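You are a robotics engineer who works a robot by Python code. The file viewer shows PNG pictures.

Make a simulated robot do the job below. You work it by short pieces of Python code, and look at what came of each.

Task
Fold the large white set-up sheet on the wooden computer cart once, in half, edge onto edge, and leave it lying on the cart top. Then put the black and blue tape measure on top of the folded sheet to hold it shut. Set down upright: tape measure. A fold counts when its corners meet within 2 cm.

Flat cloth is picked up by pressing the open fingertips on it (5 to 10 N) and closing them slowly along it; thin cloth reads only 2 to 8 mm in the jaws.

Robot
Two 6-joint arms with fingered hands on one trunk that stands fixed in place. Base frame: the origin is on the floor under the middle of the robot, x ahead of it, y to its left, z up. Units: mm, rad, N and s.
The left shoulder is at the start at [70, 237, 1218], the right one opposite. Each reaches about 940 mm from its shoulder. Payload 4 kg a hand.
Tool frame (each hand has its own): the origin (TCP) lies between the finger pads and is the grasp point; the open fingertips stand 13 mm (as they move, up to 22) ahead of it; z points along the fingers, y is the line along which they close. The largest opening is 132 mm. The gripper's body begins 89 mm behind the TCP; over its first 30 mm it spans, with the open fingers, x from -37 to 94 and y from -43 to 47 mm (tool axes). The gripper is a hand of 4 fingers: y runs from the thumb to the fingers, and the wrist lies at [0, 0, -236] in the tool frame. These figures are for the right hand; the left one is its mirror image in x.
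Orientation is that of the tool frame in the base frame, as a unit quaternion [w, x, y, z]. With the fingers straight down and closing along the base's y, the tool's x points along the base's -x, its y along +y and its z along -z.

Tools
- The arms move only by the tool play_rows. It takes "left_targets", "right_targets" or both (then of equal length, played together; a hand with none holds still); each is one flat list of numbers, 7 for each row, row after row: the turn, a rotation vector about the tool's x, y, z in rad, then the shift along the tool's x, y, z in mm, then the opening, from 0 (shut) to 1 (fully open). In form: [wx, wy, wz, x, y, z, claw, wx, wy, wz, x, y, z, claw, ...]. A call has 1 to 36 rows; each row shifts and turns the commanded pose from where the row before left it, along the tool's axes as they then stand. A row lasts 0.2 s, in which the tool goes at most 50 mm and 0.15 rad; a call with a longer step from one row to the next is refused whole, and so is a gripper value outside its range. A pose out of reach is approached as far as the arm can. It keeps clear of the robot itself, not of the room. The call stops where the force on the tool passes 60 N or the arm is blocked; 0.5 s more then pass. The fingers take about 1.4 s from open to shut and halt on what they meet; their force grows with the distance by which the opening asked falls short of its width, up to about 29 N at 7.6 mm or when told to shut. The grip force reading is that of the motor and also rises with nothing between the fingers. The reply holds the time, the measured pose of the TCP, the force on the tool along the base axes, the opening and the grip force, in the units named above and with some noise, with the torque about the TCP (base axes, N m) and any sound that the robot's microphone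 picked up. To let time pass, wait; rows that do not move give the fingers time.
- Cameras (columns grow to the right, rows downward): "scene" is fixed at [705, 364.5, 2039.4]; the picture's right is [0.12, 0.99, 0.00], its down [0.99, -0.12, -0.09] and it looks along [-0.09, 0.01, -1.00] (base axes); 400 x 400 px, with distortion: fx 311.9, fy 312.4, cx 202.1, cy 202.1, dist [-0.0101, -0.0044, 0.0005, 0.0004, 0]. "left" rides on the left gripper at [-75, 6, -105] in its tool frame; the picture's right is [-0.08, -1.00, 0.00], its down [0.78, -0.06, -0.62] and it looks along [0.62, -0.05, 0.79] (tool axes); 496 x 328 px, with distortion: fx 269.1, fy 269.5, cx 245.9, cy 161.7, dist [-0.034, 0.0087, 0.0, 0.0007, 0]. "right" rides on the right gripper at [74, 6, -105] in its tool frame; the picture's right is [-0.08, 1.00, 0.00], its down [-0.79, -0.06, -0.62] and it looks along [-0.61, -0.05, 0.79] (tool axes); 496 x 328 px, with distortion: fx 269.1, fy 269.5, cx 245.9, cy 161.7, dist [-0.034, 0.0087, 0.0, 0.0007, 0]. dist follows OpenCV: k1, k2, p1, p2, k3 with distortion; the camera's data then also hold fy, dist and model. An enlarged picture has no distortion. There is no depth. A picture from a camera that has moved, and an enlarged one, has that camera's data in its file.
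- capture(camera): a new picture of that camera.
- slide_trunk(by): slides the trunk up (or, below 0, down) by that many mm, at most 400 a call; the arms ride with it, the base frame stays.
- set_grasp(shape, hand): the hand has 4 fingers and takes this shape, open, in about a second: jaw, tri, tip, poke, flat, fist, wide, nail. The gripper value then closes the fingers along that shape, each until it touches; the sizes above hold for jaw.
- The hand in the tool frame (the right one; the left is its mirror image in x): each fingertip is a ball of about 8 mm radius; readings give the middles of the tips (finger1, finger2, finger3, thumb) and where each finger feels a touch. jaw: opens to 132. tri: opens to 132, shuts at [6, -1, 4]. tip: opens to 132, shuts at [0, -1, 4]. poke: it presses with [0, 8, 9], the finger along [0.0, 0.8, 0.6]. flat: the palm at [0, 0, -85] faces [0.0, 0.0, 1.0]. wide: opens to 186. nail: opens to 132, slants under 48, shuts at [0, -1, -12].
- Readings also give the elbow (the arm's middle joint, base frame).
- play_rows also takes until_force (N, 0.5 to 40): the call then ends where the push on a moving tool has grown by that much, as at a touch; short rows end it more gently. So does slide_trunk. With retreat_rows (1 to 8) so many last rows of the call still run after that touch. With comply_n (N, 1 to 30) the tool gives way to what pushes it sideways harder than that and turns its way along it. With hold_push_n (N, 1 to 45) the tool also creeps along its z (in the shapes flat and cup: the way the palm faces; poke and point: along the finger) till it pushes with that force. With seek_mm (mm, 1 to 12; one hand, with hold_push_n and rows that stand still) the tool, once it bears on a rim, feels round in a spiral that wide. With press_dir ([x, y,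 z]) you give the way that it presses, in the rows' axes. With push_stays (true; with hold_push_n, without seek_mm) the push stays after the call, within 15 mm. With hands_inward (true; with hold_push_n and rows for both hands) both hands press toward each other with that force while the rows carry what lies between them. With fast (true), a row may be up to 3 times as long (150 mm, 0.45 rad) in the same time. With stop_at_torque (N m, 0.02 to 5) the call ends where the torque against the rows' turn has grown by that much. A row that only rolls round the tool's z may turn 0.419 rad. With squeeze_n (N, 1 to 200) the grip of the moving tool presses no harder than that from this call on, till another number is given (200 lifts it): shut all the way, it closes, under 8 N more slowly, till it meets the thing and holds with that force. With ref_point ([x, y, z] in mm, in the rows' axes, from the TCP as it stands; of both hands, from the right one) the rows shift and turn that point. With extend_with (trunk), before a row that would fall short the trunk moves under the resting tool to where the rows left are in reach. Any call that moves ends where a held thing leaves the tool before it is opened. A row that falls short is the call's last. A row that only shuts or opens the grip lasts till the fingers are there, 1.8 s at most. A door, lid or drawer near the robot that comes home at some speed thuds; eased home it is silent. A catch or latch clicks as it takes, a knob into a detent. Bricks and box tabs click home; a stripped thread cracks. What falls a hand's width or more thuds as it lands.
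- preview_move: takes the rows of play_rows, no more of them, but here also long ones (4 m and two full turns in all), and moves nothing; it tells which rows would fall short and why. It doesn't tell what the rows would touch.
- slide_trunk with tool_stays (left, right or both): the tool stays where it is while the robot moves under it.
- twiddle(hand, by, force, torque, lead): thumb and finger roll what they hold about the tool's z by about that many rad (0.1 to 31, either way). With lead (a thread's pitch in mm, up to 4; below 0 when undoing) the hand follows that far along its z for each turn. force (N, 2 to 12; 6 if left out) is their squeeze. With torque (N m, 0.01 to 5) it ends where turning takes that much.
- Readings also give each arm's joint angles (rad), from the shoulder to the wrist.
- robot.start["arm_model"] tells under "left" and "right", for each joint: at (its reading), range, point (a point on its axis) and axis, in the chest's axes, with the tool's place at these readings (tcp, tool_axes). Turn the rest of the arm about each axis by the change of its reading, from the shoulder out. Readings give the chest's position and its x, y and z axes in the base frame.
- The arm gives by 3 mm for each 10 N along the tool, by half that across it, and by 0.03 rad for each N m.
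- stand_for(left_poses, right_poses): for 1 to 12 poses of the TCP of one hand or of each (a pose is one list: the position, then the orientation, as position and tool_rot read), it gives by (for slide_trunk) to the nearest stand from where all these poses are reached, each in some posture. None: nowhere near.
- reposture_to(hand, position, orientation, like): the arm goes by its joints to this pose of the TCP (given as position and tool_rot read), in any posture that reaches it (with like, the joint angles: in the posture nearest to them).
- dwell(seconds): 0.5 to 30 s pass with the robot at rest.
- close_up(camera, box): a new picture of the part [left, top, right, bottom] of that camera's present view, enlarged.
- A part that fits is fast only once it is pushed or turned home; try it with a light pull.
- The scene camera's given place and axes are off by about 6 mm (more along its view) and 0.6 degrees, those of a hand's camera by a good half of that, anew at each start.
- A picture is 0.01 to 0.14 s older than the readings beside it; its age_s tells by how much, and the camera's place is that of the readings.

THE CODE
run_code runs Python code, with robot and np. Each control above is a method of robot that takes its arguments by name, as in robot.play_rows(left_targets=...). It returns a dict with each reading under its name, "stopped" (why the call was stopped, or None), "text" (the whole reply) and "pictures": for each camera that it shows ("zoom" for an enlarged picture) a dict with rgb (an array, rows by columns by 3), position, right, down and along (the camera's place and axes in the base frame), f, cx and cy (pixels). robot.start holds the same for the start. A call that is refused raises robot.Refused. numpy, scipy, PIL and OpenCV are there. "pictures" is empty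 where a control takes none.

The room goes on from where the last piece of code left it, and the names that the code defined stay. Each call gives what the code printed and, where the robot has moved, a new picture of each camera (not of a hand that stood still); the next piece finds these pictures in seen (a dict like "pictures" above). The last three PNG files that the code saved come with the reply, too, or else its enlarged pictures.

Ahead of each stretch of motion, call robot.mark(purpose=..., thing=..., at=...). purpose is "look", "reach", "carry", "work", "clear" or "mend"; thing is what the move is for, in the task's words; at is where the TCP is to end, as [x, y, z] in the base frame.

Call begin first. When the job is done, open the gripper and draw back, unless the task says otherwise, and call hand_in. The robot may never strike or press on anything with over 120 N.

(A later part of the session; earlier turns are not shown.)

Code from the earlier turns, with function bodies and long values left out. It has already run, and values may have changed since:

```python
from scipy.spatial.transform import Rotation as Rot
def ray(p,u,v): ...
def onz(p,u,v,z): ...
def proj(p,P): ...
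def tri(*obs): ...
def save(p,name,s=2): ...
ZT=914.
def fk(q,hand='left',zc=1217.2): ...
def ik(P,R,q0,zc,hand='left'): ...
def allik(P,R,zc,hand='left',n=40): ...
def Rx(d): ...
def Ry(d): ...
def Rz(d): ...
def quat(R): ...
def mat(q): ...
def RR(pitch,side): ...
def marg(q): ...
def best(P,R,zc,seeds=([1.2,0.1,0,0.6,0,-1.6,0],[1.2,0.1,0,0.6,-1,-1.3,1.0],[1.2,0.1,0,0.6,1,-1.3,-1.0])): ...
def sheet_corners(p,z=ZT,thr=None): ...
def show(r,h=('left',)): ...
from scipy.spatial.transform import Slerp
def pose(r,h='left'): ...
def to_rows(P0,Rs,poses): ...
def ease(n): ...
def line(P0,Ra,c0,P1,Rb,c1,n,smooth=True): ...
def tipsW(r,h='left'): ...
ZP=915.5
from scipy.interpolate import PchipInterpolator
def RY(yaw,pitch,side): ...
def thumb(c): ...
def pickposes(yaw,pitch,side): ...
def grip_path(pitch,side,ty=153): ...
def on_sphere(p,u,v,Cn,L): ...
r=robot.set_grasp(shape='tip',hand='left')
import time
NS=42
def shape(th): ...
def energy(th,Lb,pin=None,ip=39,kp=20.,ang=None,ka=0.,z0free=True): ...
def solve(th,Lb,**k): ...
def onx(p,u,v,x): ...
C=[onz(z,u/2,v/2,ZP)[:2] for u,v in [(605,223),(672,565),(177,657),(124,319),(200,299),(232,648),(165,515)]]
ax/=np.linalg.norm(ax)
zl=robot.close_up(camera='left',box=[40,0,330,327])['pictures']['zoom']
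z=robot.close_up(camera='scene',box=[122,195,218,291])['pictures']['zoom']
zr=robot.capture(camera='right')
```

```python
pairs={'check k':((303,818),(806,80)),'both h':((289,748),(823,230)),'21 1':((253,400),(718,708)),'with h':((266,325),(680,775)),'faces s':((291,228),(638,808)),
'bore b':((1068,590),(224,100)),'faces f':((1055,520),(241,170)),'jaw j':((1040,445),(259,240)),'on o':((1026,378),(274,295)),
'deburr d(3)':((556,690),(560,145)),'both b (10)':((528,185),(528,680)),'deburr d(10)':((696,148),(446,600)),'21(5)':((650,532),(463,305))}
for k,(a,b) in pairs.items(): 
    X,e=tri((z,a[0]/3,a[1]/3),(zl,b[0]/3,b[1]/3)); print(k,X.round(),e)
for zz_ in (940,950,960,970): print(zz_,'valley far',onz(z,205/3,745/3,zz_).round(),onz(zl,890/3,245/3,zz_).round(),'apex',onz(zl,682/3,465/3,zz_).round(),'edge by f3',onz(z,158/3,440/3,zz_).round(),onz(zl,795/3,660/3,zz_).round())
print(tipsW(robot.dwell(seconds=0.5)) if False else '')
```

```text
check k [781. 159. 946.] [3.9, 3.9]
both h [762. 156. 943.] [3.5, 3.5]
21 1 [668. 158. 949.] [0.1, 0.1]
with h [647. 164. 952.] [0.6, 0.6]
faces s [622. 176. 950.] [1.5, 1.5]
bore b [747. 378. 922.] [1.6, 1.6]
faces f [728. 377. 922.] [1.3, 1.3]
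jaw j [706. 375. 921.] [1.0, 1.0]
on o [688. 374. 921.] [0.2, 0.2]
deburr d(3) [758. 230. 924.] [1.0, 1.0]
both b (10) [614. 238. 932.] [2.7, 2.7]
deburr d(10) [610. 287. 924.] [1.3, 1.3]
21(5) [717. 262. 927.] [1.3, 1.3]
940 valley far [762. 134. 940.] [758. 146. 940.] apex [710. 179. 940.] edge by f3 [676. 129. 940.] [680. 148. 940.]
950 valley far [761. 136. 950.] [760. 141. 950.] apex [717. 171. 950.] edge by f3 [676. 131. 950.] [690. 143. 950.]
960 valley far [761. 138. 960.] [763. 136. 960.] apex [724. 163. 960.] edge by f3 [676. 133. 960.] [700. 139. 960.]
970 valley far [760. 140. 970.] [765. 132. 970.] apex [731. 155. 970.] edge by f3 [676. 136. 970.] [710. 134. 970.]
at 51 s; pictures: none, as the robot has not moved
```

```python
print(onz(z,250/3,590/3,958).round())
Lb=75; th=np.zeros(NS+1)
for pin in [(None,30),(None,80),(None,140)]: th,F=solve(th,Lb,pin=pin)
for y_ in (-260,-220,-180,-140,-100,-60,-20,0):
    out=[]; t2=th.copy()
    t2,F=solve(t2,Lb,pin=(y_,200 if y_<-100 else 150))
    for z_ in (220,200,180,160,140,120,100,80):
        if np.hypot(y_+190,z_)>260: out.append('      -     '); continue
        t2,F=solve(t2,Lb,pin=(y_,z_),kp=100.); out.append('%3d:%.2f/%3d'%(z_,F[0]/(420-F[1]),np.degrees(t2[39])))
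    print(y_,' '.join(out)); th,F=solve(th,Lb,pin=(y_,200 if y_<-100 else 150))
PL,RL=pose(r)
for pitch,side in [(28,18),(25,18),(30,15)]:
    Rg=RY(3.5,pitch,side); Pg=np.array([722,172,939.])-Rg@[0,-1,4]
    lp=line(PL,RL,1,Pg,Rg,0.25,6)
    print(pitch,side,Pg,best(Pg,Rg,1338.9),robot.preview_move(left_targets=to_rows(PL,RL,lp))['text'].split('\n')[0][:150])
```

```text
[720. 154. 958.]
-260 220:-0.31/ 77 200:-0.04/ 83 180:0.09/ 90 160:0.17/ 99 140:0.20/110 120:0.21/123 100:0.19/137  80:0.15/154
-220 220:0.09/ 92 200:0.16/100 180:0.19/108 160:0.20/118 140:0.20/130 120:0.18/142 100:0.15/156  80:0.10/171
-180 220:0.20/105 200:0.21/113 180:0.22/122 160:0.21/132 140:0.19/143 120:0.16/155 100:0.13/168  80:0.08/181
-140 220:0.24/115 200:0.24/123 180:0.22/132 160:0.21/142 140:0.18/152 120:0.16/163 100:0.13/174  80:0.09/187
-100 220:0.26/123 200:0.25/130 180:0.23/139 160:0.21/148 140:0.18/157 120:0.16/167 100:0.13/178  80:0.09/189
-60 220:0.27/128 200:0.25/135 180:0.23/143 160:0.21/151 140:0.19/160 120:0.16/169 100:0.13/179  80:0.10/188
-20       -            -      180:0.23/145 160:0.21/153 140:0.19/161 120:0.16/169 100:0.14/177  80:0.11/186
0       -            -            -      160:0.21/153 140:0.19/160 120:0.16/168 100:0.14/176  80:0.11/185
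28 18 [720.82 171.02 942.83] (array([ 0.73, -0.32,  0.  ,  1.02, -0.77, -1.54,  1.68]), np.float64(3.717853086669162e-13)) every row is in reach
25 18 [720.81 171.22 942.87] (array([ 0.72, -0.3 ,  0.  ,  1.05, -0.71, -1.55,  1.67]), np.float64(6.520700326457761e-13)) left hand would fall short: row 3, 4 (row 3: the arm would meet the robot's body; short by 3.0 mm and 0.052 rad; the last pose is in reach with the tr
30 15 [721.03 170.87 942.85] (array([ 0.78, -0.32,  0.  ,  0.92, -0.79, -1.57,  1.71]), np.float64(5.261523992818244e-13)) every row is in reach
at 51 s; pictures: scene
```

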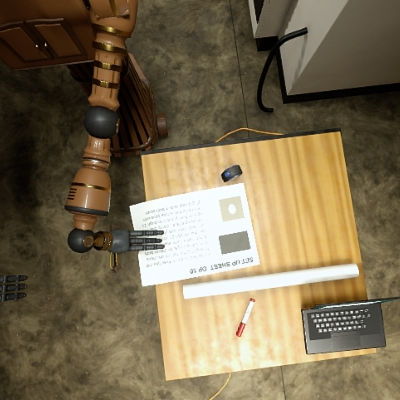

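```python
def go(lp,P0=None,R0_=None,**k):
    global PL,RL,r
    rows=to_rows(PL,RL,lp)
    pv=robot.preview_move(left_targets=rows)['text'].split('\n')[0]
    if 'every row' not in pv: print('NOT MOVED:',pv); return False
    r=robot.play_rows(left_targets=rows,**k); show(r)
    if r['stopped'] or k.get('hold_push_n'): PL,RL=pose(r)[0],(lp[-1][1] if not r['stopped'] else pose(r)[1])
    else: PL,RL=np.array(lp[-1][0],float),lp[-1][1]
    return True
Rg=RY(3.5,28,17); Pg=np.array([721,172,939.])-Rg@[0,-1,4]
sl=Slerp([0,1],Rot.from_matrix([RL,Rg])); lp=[]
for a in ease(7): lp.append((PL+(Pg-PL)*min(1,a*1.5),sl(min(1,a*a)).as_matrix(),1-0.78*a))
robot.mark(purpose='reach',thing='set-up sheet',at=[float(round(a)) for a in Pg])
go(lp,squeeze_n=4); print(tipsW(r))
zl=robot.capture(camera='left')['pictures']['left']; save(zl,'b.png',2)
```

```text
NOT MOVED: left hand would fall short: row 3, 4, 5 (row 3: the arm would meet the robot's body; short by 4.0 mm and 0.017 rad; the last pose is in reach with the trunk moved by 100.0 mm; with extend_with the robot looks for a place from which the rows are in reach)
[[ 739.51  232.67 1010.87]
 [ 720.96  219.7   977.  ]
 [ 695.88  233.    997.26]
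 [ 727.45  108.33  896.27]]
at 51 s; pictures: scene, b.png
```

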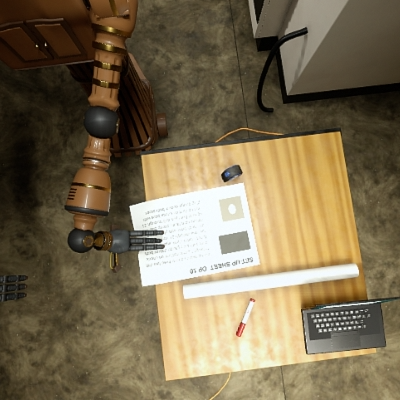

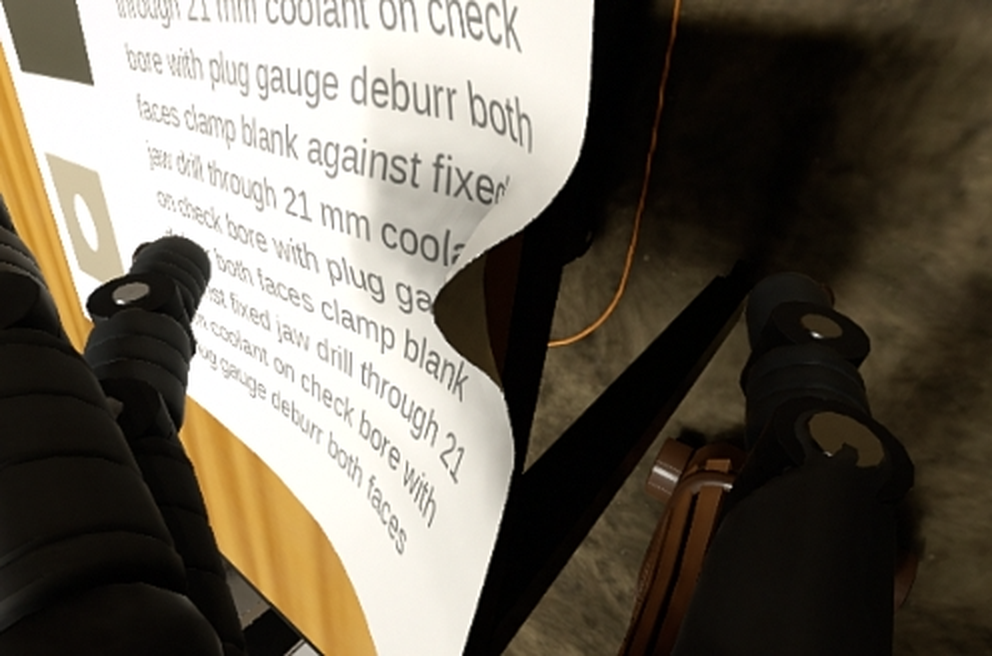

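```python
Rg=RY(3.5,25,16); Pg=np.array([721,172,939.])-Rg@[0,-1,4]
lp=[]
for a in ease(7): lp.append((PL+(Pg-PL)*min(1,a*1.5),RY(2.8+0.7*a,36-11*min(1,1.3*a),10+6*a*a),1-0.78*a))
go(lp,squeeze_n=4); print(tipsW(r))
zl=robot.capture(camera='left')['pictures']['left']; save(zl,'b.png',2)
```

```text
t 53.0 stopped None chest [0.8, -0.5, 1338.9]
left P [721.4, 171.2, 942.6] z [ 0.24  0.42 -0.87] y [-0.05  0.91  0.42] F [-0.6, -1.0, -0.1] gap 43.3 grip 0.1
   q [0.75, -0.295, 0.0, 1.012, -0.688, -1.581, 1.676] tips [[-23.4, 99.9, -9.9], [-0.5, 24.4, 5.0], [22.3, 102.8, -11.9], [0.0, -37.5, 4.1]]
[[736.37 256.21 998.95]
 [721.82 195.37 948.61]
 [691.48 260.58 990.79]
 [724.38 138.95 923.25]]
at 53 s; pictures: scene, left, b.png
```

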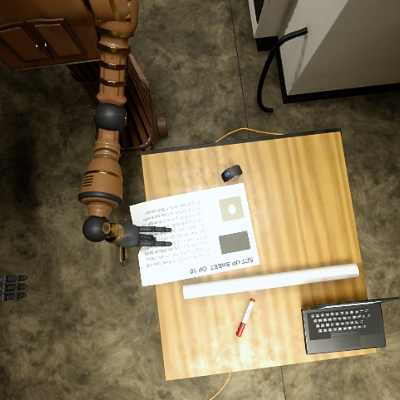

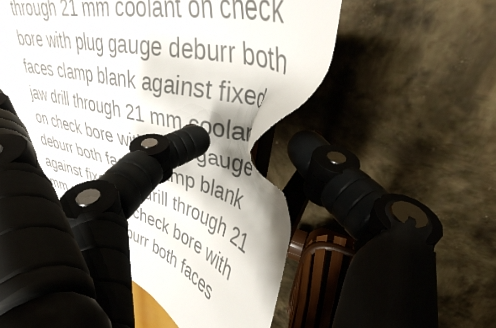

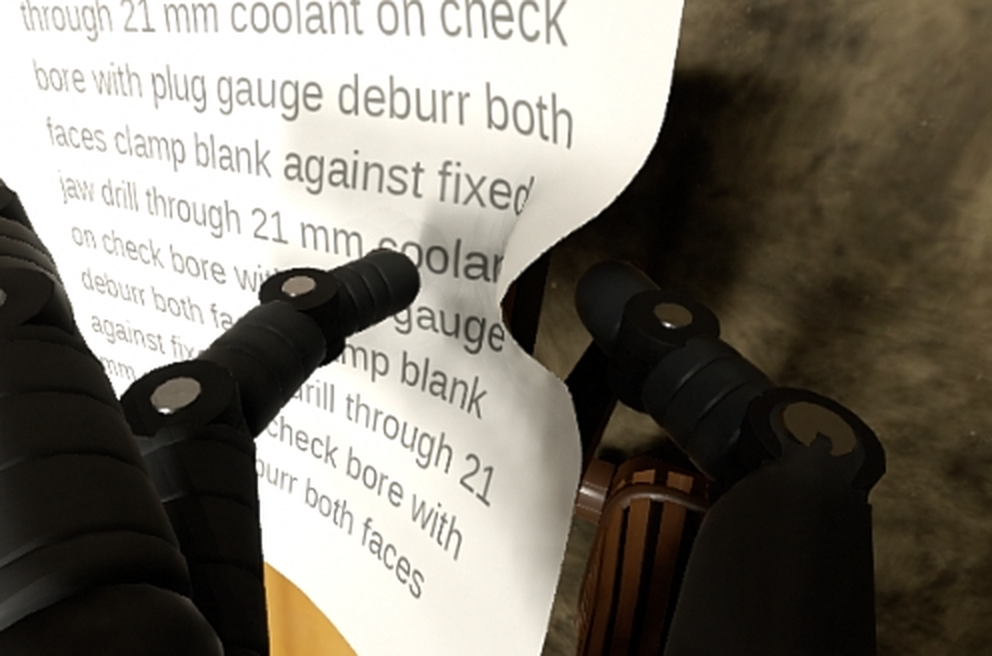

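```python
zl2=zl
zl1=None
z2=robot.close_up(camera='scene',box=[122,195,218,291])['pictures']['zoom']; save(z2,'a.png',3)
zc=robot.close_up(camera='left',box=[160,80,350,206])['pictures']['zoom']; save(zc,'b.png',2)
# earlier hand view (t=51): same camera model, earlier pose
Pold,Rold=np.array([722.9,159.4,943.1]),mat([0.078,0.002,0.947,0.311])
Pn,Rn=pose(r)
def recam(p,Pa,Ra,Pb,Rb):
    M=Rb@Ra.T; q=dict(p); q['position']=Pb+M@(p['position']-Pa)
    for k in ('right','down','along'): q[k]=M@p[k]
    return q
zl1=recam(zl2,Pn,Rn,Pold,Rold); print(zl1['position'],zl2['position'])
for nm,a,b in [('apex',(432,310),(500,300)),('both h',(531,152),(570,148)),('21',(460,482),(488,503)),('blank k',(464,398),(483,418)),('fixed d',(510,178),(532,178)),('faces s',(403,553),(420,597))]:
    X,e=tri((zl1,a[0]/2,a[1]/2),(zl2,b[0]/2,b[1]/2)); print(nm,X.round(),e,'tool',(Rn.T@(X-Pn)).round())
print([(proj(zl2,t)*2).round() for t in tipsW(r)])
```

```text
[ 778.41   96.82 1041.2 ] [ 765.3  126.8 1055.4]
apex [727. 159. 965.] [1.6, 1.6] tool [-12.  -2. -24.]
both h [754. 160. 933.] [0.7, 0.7] tool [-30. -16.  12.]
21 [654. 163. 939.] [1.2, 1.2] tool [ 65.  -5. -17.]
blank k [674. 173. 928.] [0.5, 0.5] tool [49. -2.  2.]
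fixed d [745. 171. 922.] [1.0, 1.0] tool [-18. -10.  23.]
faces s [612. 179. 946.] [0.8, 0.8] tool [105.  14. -26.]
[array([-16., 184.]), array([389., 268.]), array([ 59., 364.]), array([639., 288.])]
at 53 s; pictures: a.png, b.png
```

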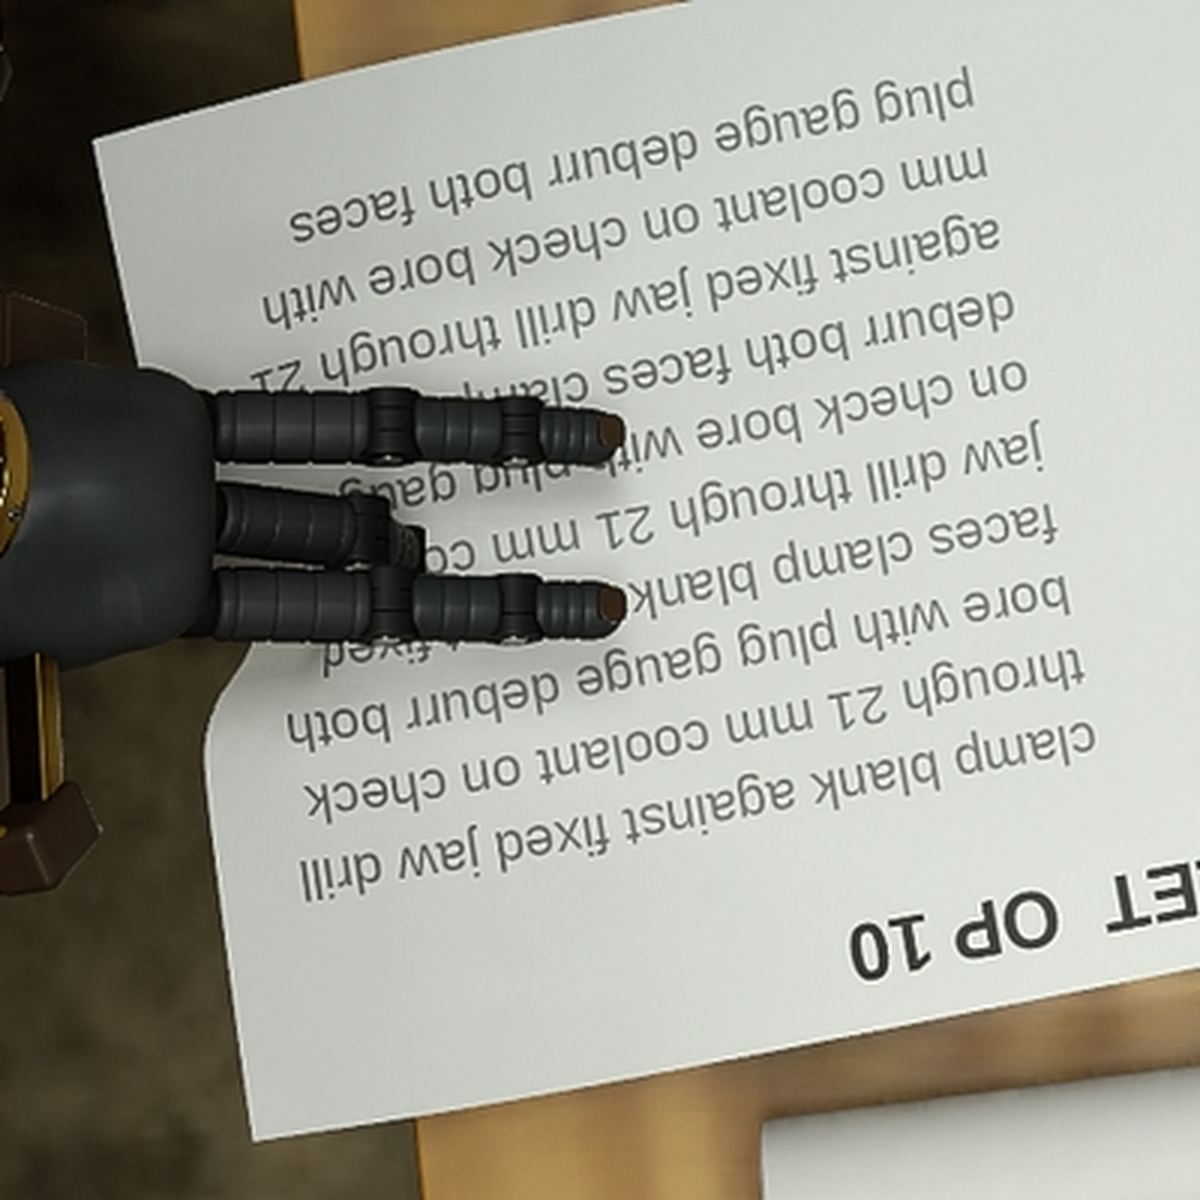

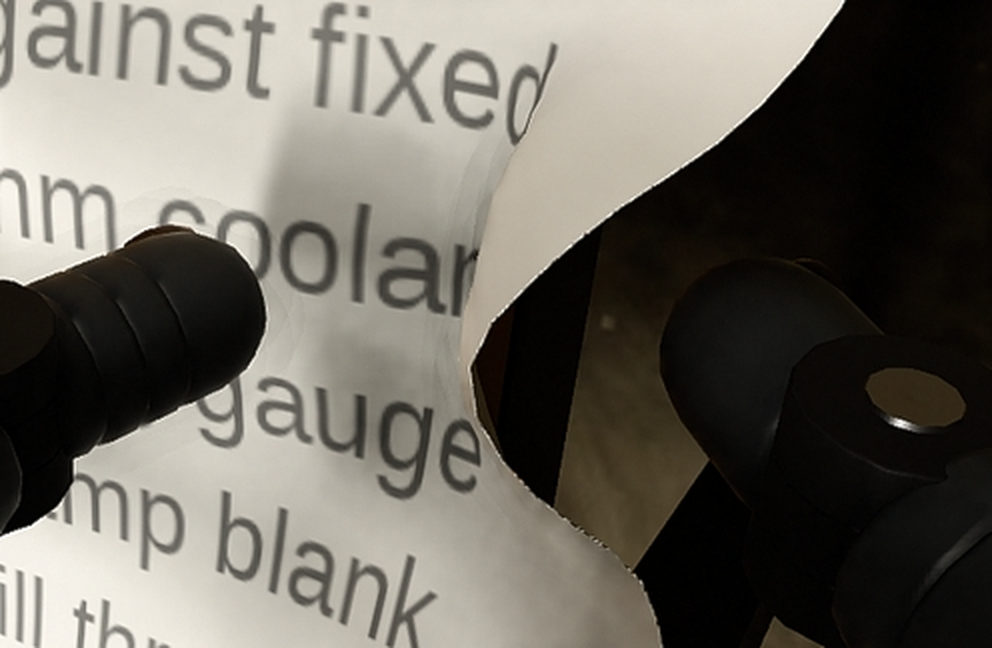

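```python
lp=[(PL+np.array([3,0,0])*a,RL,c) for a,c in [(0.4,0.14),(0.8,0.07),(1,0.0)]]+[(PL+[3,0,0],RL,0)]*4
go(lp,squeeze_n=4); print(tipsW(r))
zl=robot.capture(camera='left')['pictures']['left']; save(zl,'b.png',2)
z=robot.close_up(camera='scene',box=[100,130,290,320])['pictures']['zoom']; save(z,'a.png',2)
```

```text
t 55.8 stopped None chest [0.8, -0.6, 1338.9]
left P [723.2, 169.7, 942.8] z [ 0.24  0.42 -0.87] y [-0.05  0.91  0.42] F [-0.4, -0.8, 0.8] gap 0.0 grip 4.2
   q [0.763, -0.293, 0.0, 0.99, -0.684, -1.574, 1.684] tips [[-23.0, 91.1, -3.3], [0.6, 7.3, 7.0], [23.4, 90.9, -2.9], [0.0, -10.1, 4.6]]
[[739.86 249.53 989.58]
 [723.94 179.29 939.6 ]
 [695.04 252.15 977.85]
 [724.86 162.48 934.53]]
at 56 s; pictures: scene, left, b.png, a.png
```

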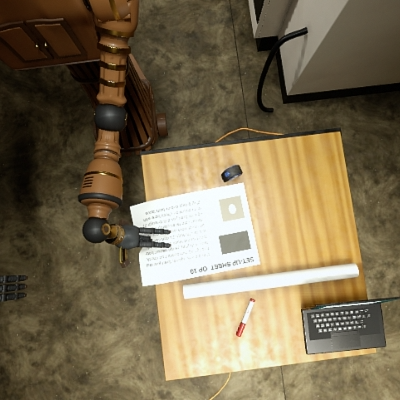

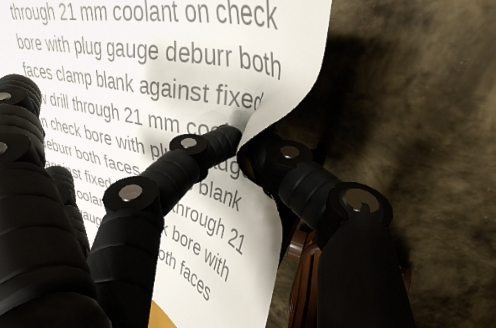

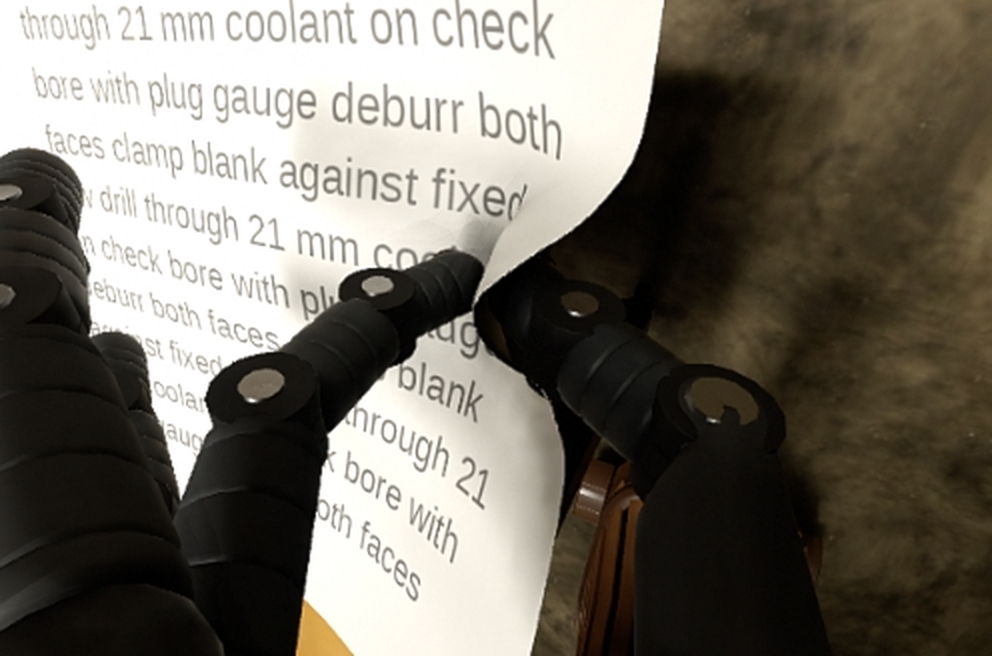

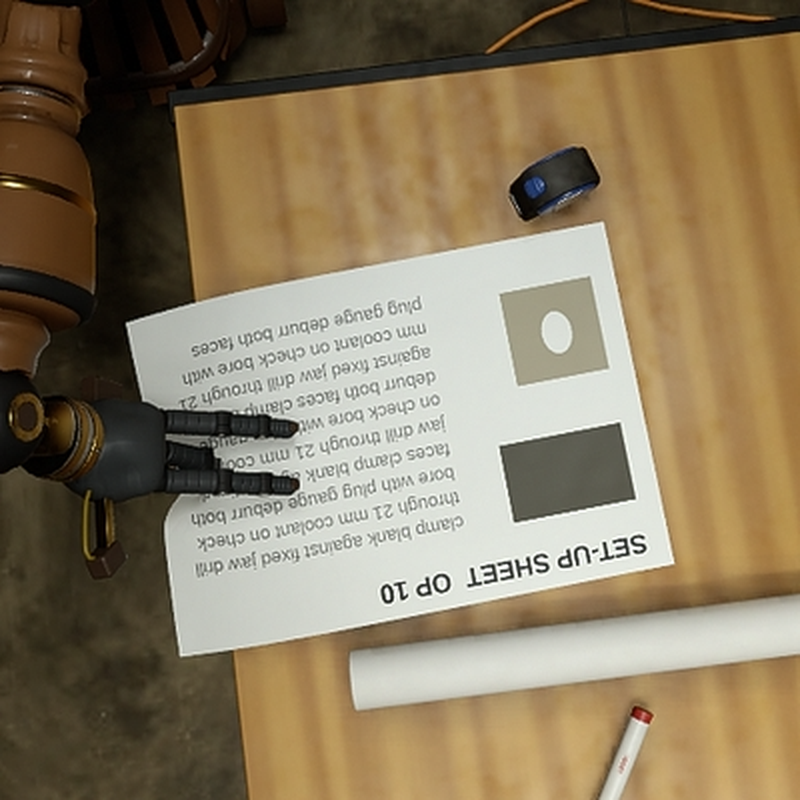

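```python
robot.mark(purpose='work',thing='set-up sheet',at=[724,160,1080])
P0=PL.copy(); lp=[]
for a in ease(12):
    lp.append((P0+np.array([1,-12*a,137])*a*np.array([1,1,1]),RY(3.5,25-42*a**0.9,16),0))
go(lp); print(tipsW(r))
zl=robot.capture(camera='left')['pictures']['left']; save(zl,'b.png',2)
z=robot.close_up(camera='scene',box=[100,130,290,320])['pictures']['zoom']; save(z,'a.png',2)
```

```text
t 58.6 stopped None chest [0.9, -0.5, 1338.9]
left P [724.5, 160.7, 1080.3] z [ 0.28 -0.27 -0.92] y [-0.06  0.95 -0.3 ] F [1.1, 0.1, 1.3] gap 0.0 grip 4.0
   q [0.855, -0.03, 0.0, 1.328, 0.258, -1.871, 1.81] tips [[-23.0, 86.4, -1.1], [0.6, 7.3, 7.0], [22.2, 86.9, -0.1], [0.0, -10.1, 4.6]]
[[ 740.81  246.59 1061.52]
 [ 725.44  165.7  1071.54]
 [ 697.77  240.43 1049.09]
 [ 726.43  149.84 1079.05]]
at 59 s; pictures: scene, left, b.png, a.png
```

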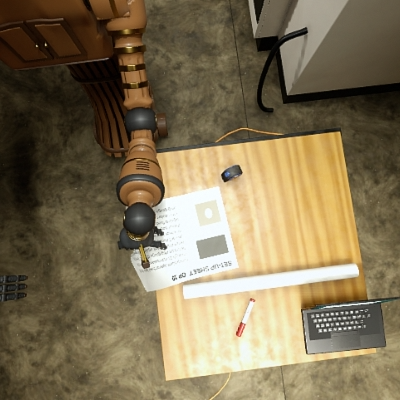

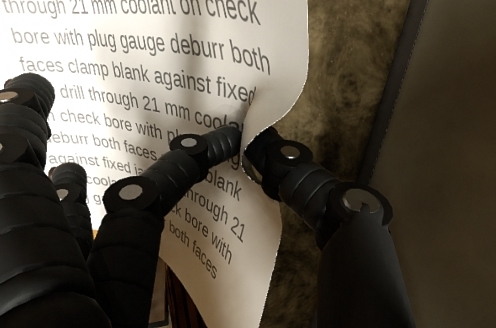

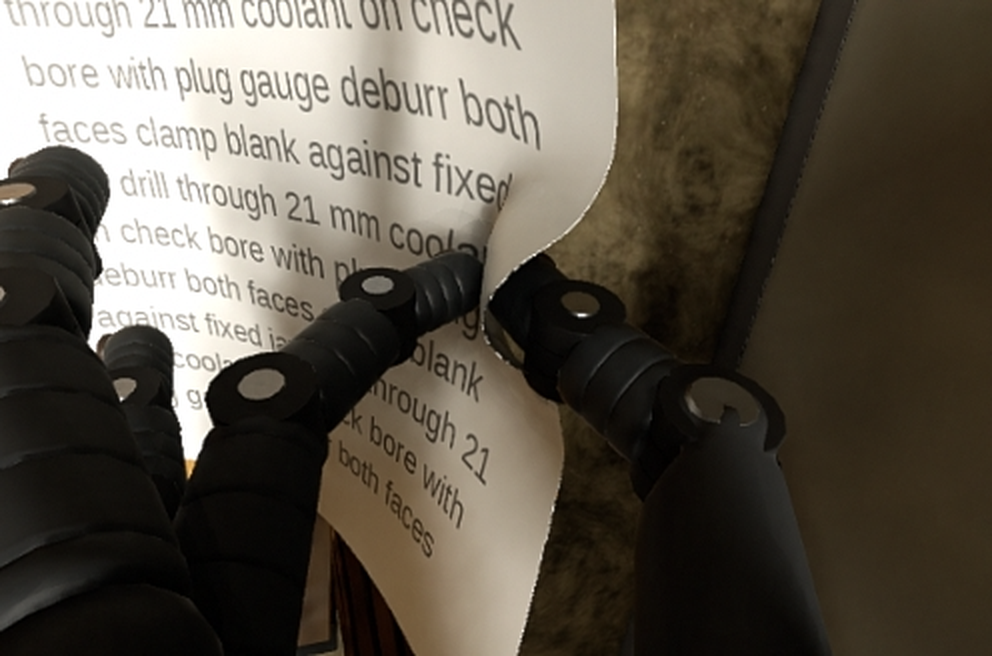

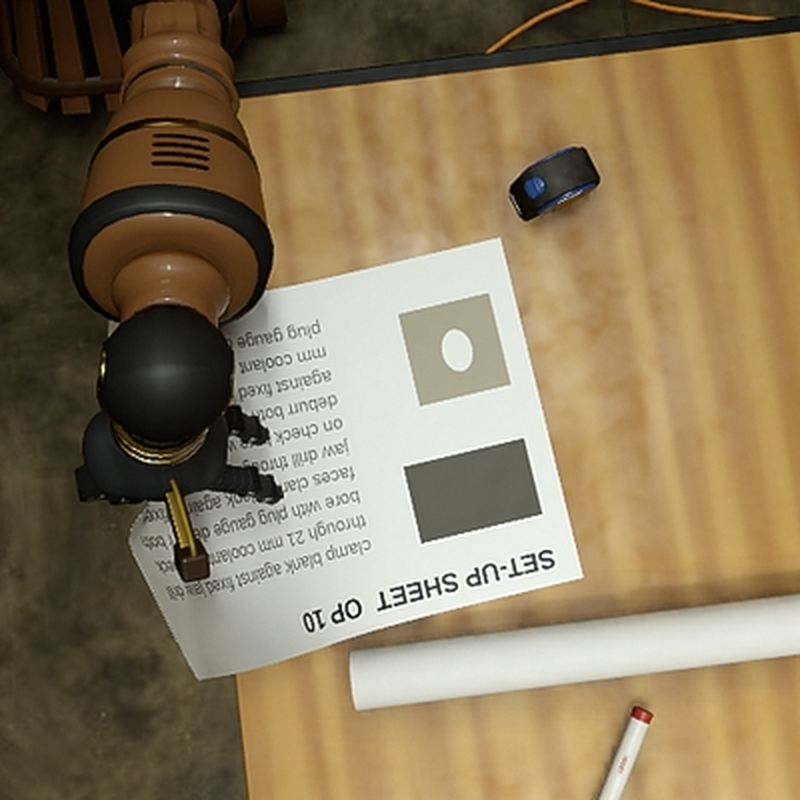

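```python
def left_edge(z,a,b):
    A,B=onz(z,a[0]/2,a[1]/2,ZP)[:2],onz(z,b[0]/2,b[1]/2,ZP)[:2]
    e=(B-A)/np.linalg.norm(B-A); ax=np.array([-e[1],e[0]]); M=(A+B)/2
    print('corners',A,B,'len',round(np.linalg.norm(B-A),1),'mid',M,'yaw',round(np.degrees(np.arctan2(e[1],e[0])),1)); return M,ax,e
M,ax,e_=left_edge(z,(500,238),(583,577))
print('pinch rel',(PL[:2]-M)@ax,(PL[:2]-M)@e_)
print('far right corner',[onz(z,200/2,679/2,zz_).round() for zz_ in (1020,1050,1080)])
def arc(M,ax,e_,yaw,keys,n):
    keys=np.array(keys,float); d=np.r_[0,np.cumsum(np.hypot(np.diff(keys[:,0]),np.diff(keys[:,1])))]
    f=PchipInterpolator(d,keys); out=[]
    for a in ease(n):
        s,h,lat,pitch,side,yw=f(a*d[-1]); xy=M+ax*s+e_*lat
        out.append((np.array([xy[0],xy[1],ZP+h]),RY(yw,pitch,side),0))
    return out
s0,l0=(PL[:2]-M)@ax,(PL[:2]-M)@e_
lp=arc(M,ax,e_,6,[[s0,PL[2]-ZP,l0,-17,16,3.5],[-250,185,l0*.8,-30,16,4.5],[-190,188,l0*.6,-42,16,5.5],[-125,170,l0*.3,-50,16,6],[-70,142,0,-52,16,6],[-30,115,0,-50,16,6]],22)
for i in (0,5,10,14,18,21): print(lp[i][0].round(),best(lp[i][0],lp[i][1],1338.9,seeds=(r['left_joint angles'],[0.9,0.5,0,0.8,1.1,-1.6,1.4])))
print(robot.preview_move(left_targets=to_rows(PL,RL,lp))['text'].split('\n')[0])
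```

```text
corners [554.81 443.99] [850.15 476.99] len 297.2 mid [702.48 460.49] yaw 6.4
pinch rel -301.79497420772765 -12.125321005246962
far right corner [array([ 877.,  167., 1020.]), array([ 872.,  173., 1050.]), array([ 867.,  179., 1080.])]
[ 724.  161. 1081.] (array([ 0.84, -0.03,  0.  ,  1.35,  0.26, -1.87,  1.81]), np.float64(6.954344314413824e-13))
[ 721.  206. 1100.] (array([ 0.83,  0.16,  0.  ,  1.36,  0.62, -1.83,  1.89]), np.float64(4.71638268785602e-13))
[ 715.  301. 1098.] (array([ 0.78,  0.45,  0.  ,  1.21,  1.15, -1.66,  1.85]), np.float64(1.1462979965050661e-12))
[ 711.  374. 1067.] (array([ 0.81,  0.56,  0.  ,  0.95,  1.31, -1.62,  1.63]), np.float64(6.155730271657442e-13))
[ 707.  420. 1038.] (array([ 0.87,  0.59,  0.  ,  0.74,  1.29, -1.62,  1.46]), np.float64(4.798337350779647e-13))
[ 706.  431. 1030.] (array([ 0.88,  0.6 ,  0.  ,  0.69,  1.27, -1.62,  1.42]), np.float64(1.7727166430212297e-12))
every row is in reach
at 59 s; pictures: scene
```

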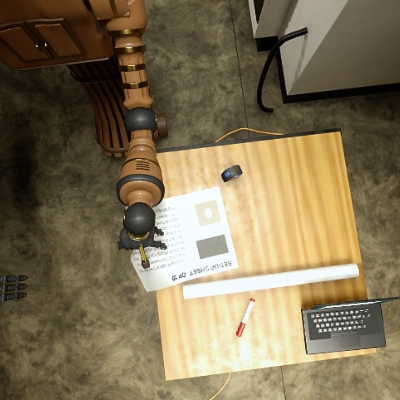

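```python
lp=arc(M,ax,e_,6,[[s0,PL[2]-ZP,l0,-17,16,3.5],[-250,185,-10,-30,16,4.5],[-190,188,-8,-42,16,5.5],[-125,170,-6,-50,16,6],[-70,142,-4,-52,16,6],[-30,115,-4,-50,16,6]],24)
robot.mark(purpose='work',thing='set-up sheet',at=[float(round(a)) for a in lp[-1][0]])
go(lp); print(tipsW(r))
zl=robot.capture(camera='left')['pictures']['left']; save(zl,'b.png',2)
z=robot.close_up(camera='scene',box=[120,140,290,310])['pictures']['zoom']; save(z,'a.png',2)
```

```text
t 64.0 stopped None chest [0.8, -0.4, 1338.9]
left P [704.8, 429.9, 1029.5] z [ 0.34 -0.71 -0.62] y [-0.07  0.64 -0.77] F [-0.2, -0.3, 0.1] gap 0.0 grip 4.0
   q [0.871, 0.599, 0.0, 0.712, 1.278, -1.625, 1.438] tips [[-23.0, 86.4, -1.1], [0.6, 7.3, 7.0], [22.2, 86.9, -0.1], [0.0, -10.1, 4.6]]
[[ 719.55  492.87  967.76]
 [ 706.09  429.43 1019.46]
 [ 677.52  478.56  959.27]
 [ 707.12  420.21 1034.39]]
at 64 s; pictures: scene, left, b.png, a.png
```

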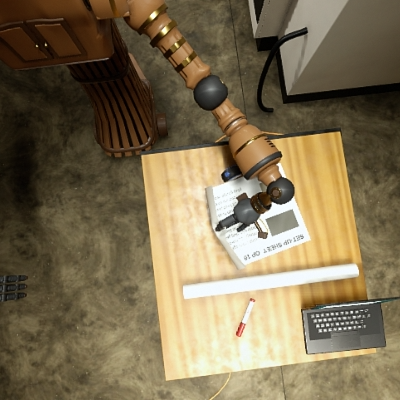

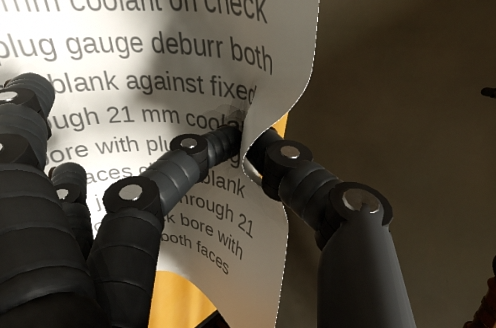

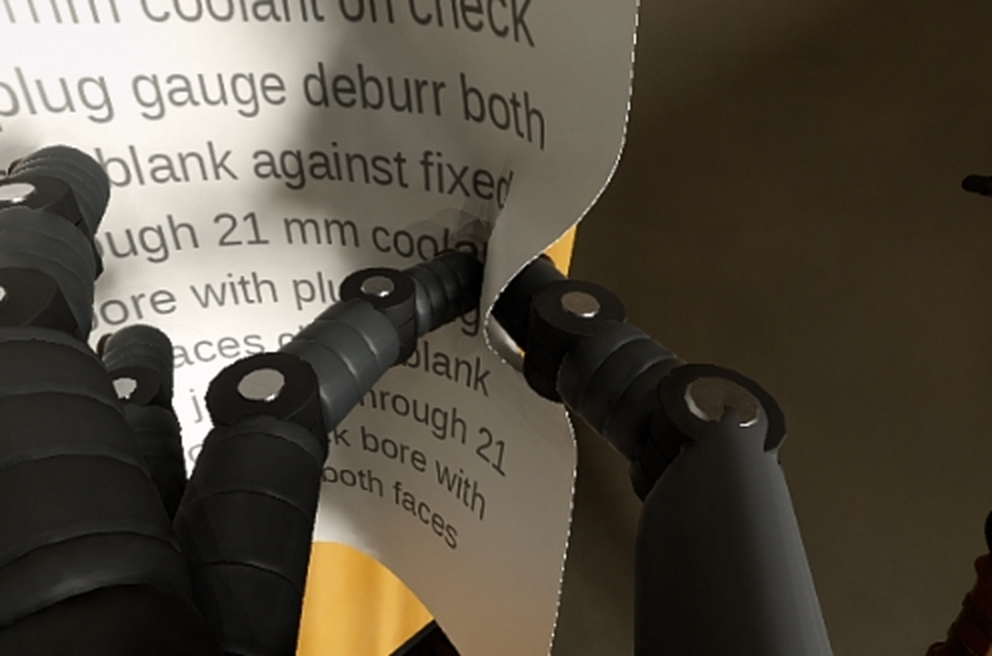

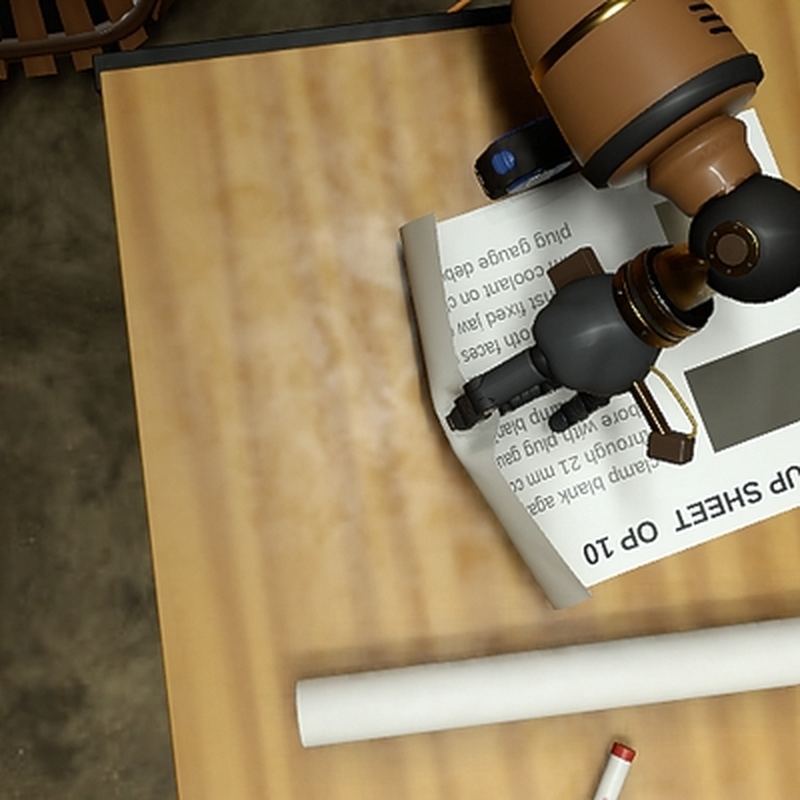

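```python
z=robot.close_up(camera='scene',box=[190,150,330,290])['pictures']['zoom']; save(z,'a.png',3)
zr=robot.capture(camera='right')['pictures']['right']
```

```text
at 64 s; pictures: a.png
```

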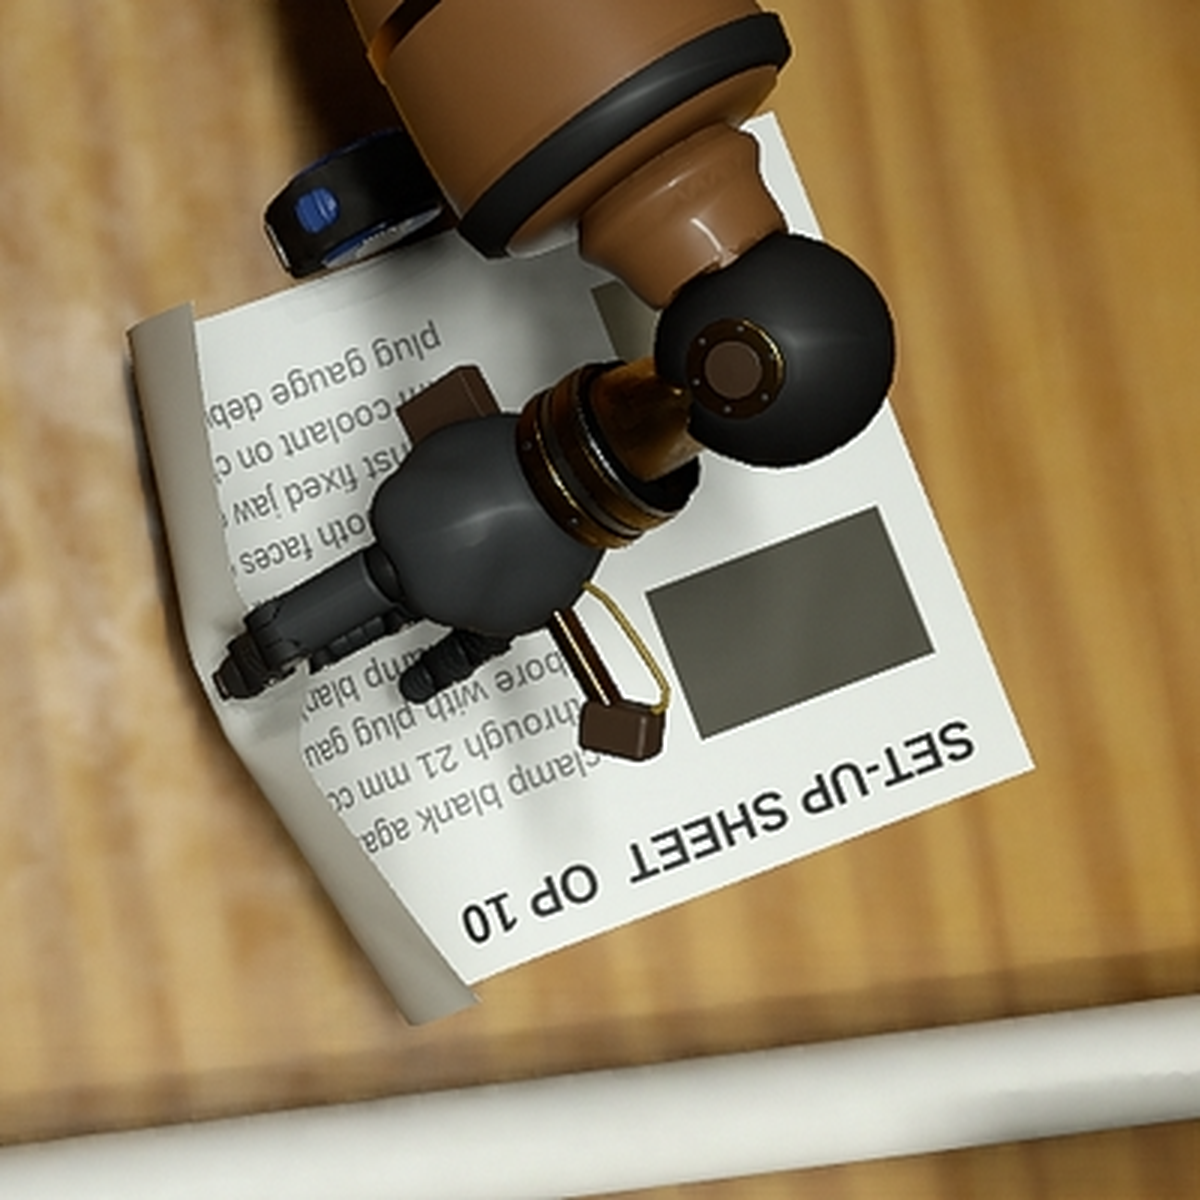

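```python
M,ax,e_=left_edge(z,(772*2/3,112*2/3),(1033*2/3,768*2/3))
print('pinch rel',(PL[:2]-M)@ax,(PL[:2]-M)@e_,PL[2]-ZP)
for nm,uv in [('near corner',(190,302)),('near outer',(128,330)),('far corner',(480,998)),('far outer',(412,1023)),('mid outer',(215,700))]:
    print(nm,[(int(h),np.round([(onz(z,uv[0]/3,uv[1]/3,ZP+h)[:2]-M)@ax,(onz(z,uv[0]/3,uv[1]/3,ZP+h)[:2]-M)@e_])) for h in (60,100,140)])
print('tape corner',onz(z,296/3,276/3,ZT))
for Lb in (55,65,75,85):
    th=np.zeros(NS+1)
    for pin in [(None,30),(None,80),(None,140)]: th,F=solve(th,Lb,pin=pin)
    for ka in (0,3000,30000):
        t2,F=solve(th,Lb,pin=(-262,112),kp=100.,ang=np.radians(125),ka=ka); y,zz_=shape(t2[:-1])
        print(Lb,ka,'ratio %.2f'%(F[0]/(420-F[1])),np.round(F),'ang',round(np.degrees(t2[39])),'out',round(y.min()),'tip',round(y[-1]),round(zz_[-1]))
```

```text
corners [496.03 678.23] [785.3  746.36] len 297.2 mid [640.66 712.29] yaw 13.3
pinch rel -288.5752412193217 -5.127960639933398 115.0
near corner [(60, array([-267., -150.])), (100, array([-270., -145.])), (140, array([-274., -140.]))]
near outer [(60, array([-294., -148.])), (100, array([-297., -143.])), (140, array([-299., -139.]))]
far corner [(60, array([-257.,  148.])), (100, array([-260.,  142.])), (140, array([-264.,  135.]))]
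far outer [(60, array([-285.,  148.])), (100, array([-288.,  141.])), (140, array([-290.,  135.]))]
mid outer [(60, array([-313.,    2.])), (100, array([-315.,    2.])), (140, array([-316.,    1.]))]
tape corner [541.25 467.12 914.  ]
55 0 ratio 0.14 [49. 72.] ang 126 out -291 tip -245 136
55 3000 ratio 0.14 [49. 72.] ang 125 out -291 tip -245 136
55 30000 ratio 0.14 [49. 71.] ang 125 out -291 tip -245 136
65 0 ratio 0.17 [66. 37.] ang 127 out -292 tip -244 136
65 3000 ratio 0.18 [68. 34.] ang 126 out -292 tip -245 136
65 30000 ratio 0.18 [69. 33.] ang 125 out -292 tip -245 136
75 0 ratio 0.21 [89. -9.] ang 128 out -292 tip -244 136
75 3000 ratio 0.21 [ 92. -14.] ang 126 out -292 tip -245 136
75 30000 ratio 0.22 [ 95. -17.] ang 125 out -292 tip -246 137
85 0 ratio 0.24 [118. -69.] ang 128 out -292 tip -245 136
85 3000 ratio 0.25 [122. -74.] ang 127 out -292 tip -245 137
85 30000 ratio 0.25 [127. -79.] ang 125 out -292 tip -246 137
at 64 s; pictures: none, as the robot has not moved
```

```python
for Lb in (60,75,90):
    th=np.zeros(NS+1)
    for pin in [(None,30),(None,80),(None,140)]: th,F=solve(th,Lb,pin=pin)
    for off in (0,25,45):
        t1,F1=solve(th,Lb,pin=(-303,160),kp=100.,ang=np.radians(107-off),ka=8000)
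        t2,F2=solve(th,Lb,pin=(-291,112),kp=100.,ang=np.radians(140-off),ka=8000)
        print(Lb,off,'drag %.2f'%(F1[0]/(420-F1[1])),round(np.degrees(t1[39])),'push %.2f'%(F2[0]/(420-F2[1])),round(np.degrees(t2[39])))
def dyn(path,T,th0,Lb=75,mu=0.2,air=0.,ka=6000.,off=25,Tend=0.5,release=None):
    n=21; ds=20.; g=9810.; B=Lb**3*g
    y,z_=shape(th0[:-1]); X=np.c_[y,z_+th0[-1]*50][::2].copy(); V=np.zeros_like(X)
    m=np.full(n+1,ds); m[[0,-1]]=ds/2; dt=1.2e-4; ks=1.2e8; t=0; yl0=X[0,0]
    Pp=None
    while t<T+Tend:
        s,h,a=path(min(t/T,1))
        D=np.diff(X,axis=0); L=np.hypot(D[:,0],D[:,1]); U=D/L[:,None]; Nn=np.c_[U[:,1],-U[:,0]]
        ang=np.unwrap(np.arctan2(U[:,1],-U[:,0])); dV=np.diff(V,axis=0); w=(dV*Nn).sum(1)/L
        Mo=B/ds*(np.diff(ang)+0.002*np.diff(w)); tq=np.zeros(n); tq[1:]-=Mo; tq[:-1]+=Mo
        held=release is None or t<release
        if held:
            e=ang[19]-np.radians(a-off); tq[19]-=ka*g*e/np.sqrt(e*e+.04)
        f=U*(ks*(L-ds)+8e3*(dV*U).sum(1))[:,None]-Nn*(tq/L)[:,None]
        F=np.zeros_like(X); F[:-1]+=f; F[1:]-=f; F[:,1]-=m*g
        if air:
            vn=((V[1:]+V[:-1])/2*Nn).sum(1); fa=-Nn*(air*vn*np.abs(vn)*ds/2)[:,None]; F[1:]+=fa; F[:-1]+=fa
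        if held:
            c=(X[19]+X[20])/2; fp=-2e7*(c-[s,h])-4e3*(V[19]+V[20])/2*0; F[19]+=fp/2; F[20]+=fp/2
        V+=F/m[:,None]*dt; V*=1-0.3*dt
        hit=(X[:,1]+V[:,1]*dt)<0; dn=np.where(hit,-X[:,1].clip(0)/dt-V[:,1],0).clip(0); V[:,1]+=dn
        V[:,0]-=np.sign(V[:,0])*np.minimum(np.abs(V[:,0]),mu*dn)
        X+=V*dt; t+=dt
    return X
def mkpath(keys):
    keys=np.array(keys,float); d=np.r_[0,np.cumsum(np.hypot(np.diff(keys[:,0]),np.diff(keys[:,1])))]
    f=PchipInterpolator(d/d[-1],keys); tab=f(0.5-0.5*np.cos(np.pi*np.linspace(0,1,2001)))
    return lambda u: tab[int(u*2000)]
th=np.zeros(NS+1)
for pin in [(None,30),(None,80),(None,140)]: th,F=solve(th,75,pin=pin)
th,F=solve(th,75,pin=(-303,140),kp=100.,ang=np.radians(90),ka=6000)
pth=mkpath([[-303,140,115],[-240,135,135],[-160,120,148],[-80,105,150],[-10,100,145]])
t0=time.time()
for T in (4.,1.8,1.0,0.7):
    print(T,[ (mu,round(dyn(pth,T,th,mu=mu)[0,0])) for mu in (0.12,0.2)],round(time.time()-t0))
```

```text
60 0 drag -0.50 101 push 0.02 134
60 25 drag -0.28 81 push 0.12 114
60 45 drag -0.15 63 push 0.19 97
75 0 drag -0.47 97 push 0.07 130
75 25 drag -0.18 80 push 0.20 113
75 45 drag -0.00 65 push 0.29 98
90 0 drag -0.34 93 push 0.16 124
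90 25 drag -0.05 80 push 0.28 112
90 45 drag 0.16 66 push 0.38 100
4.0 [(0.12, 306), (0.2, 295)] 24
1.8 [(0.12, 312), (0.2, 74)] 37
1.0 [(0.12, 312), (0.2, 25)] 44
0.7 [(0.12, 323), (0.2, 15)] 48
at 64 s; pictures: none, as the robot has not moved
```

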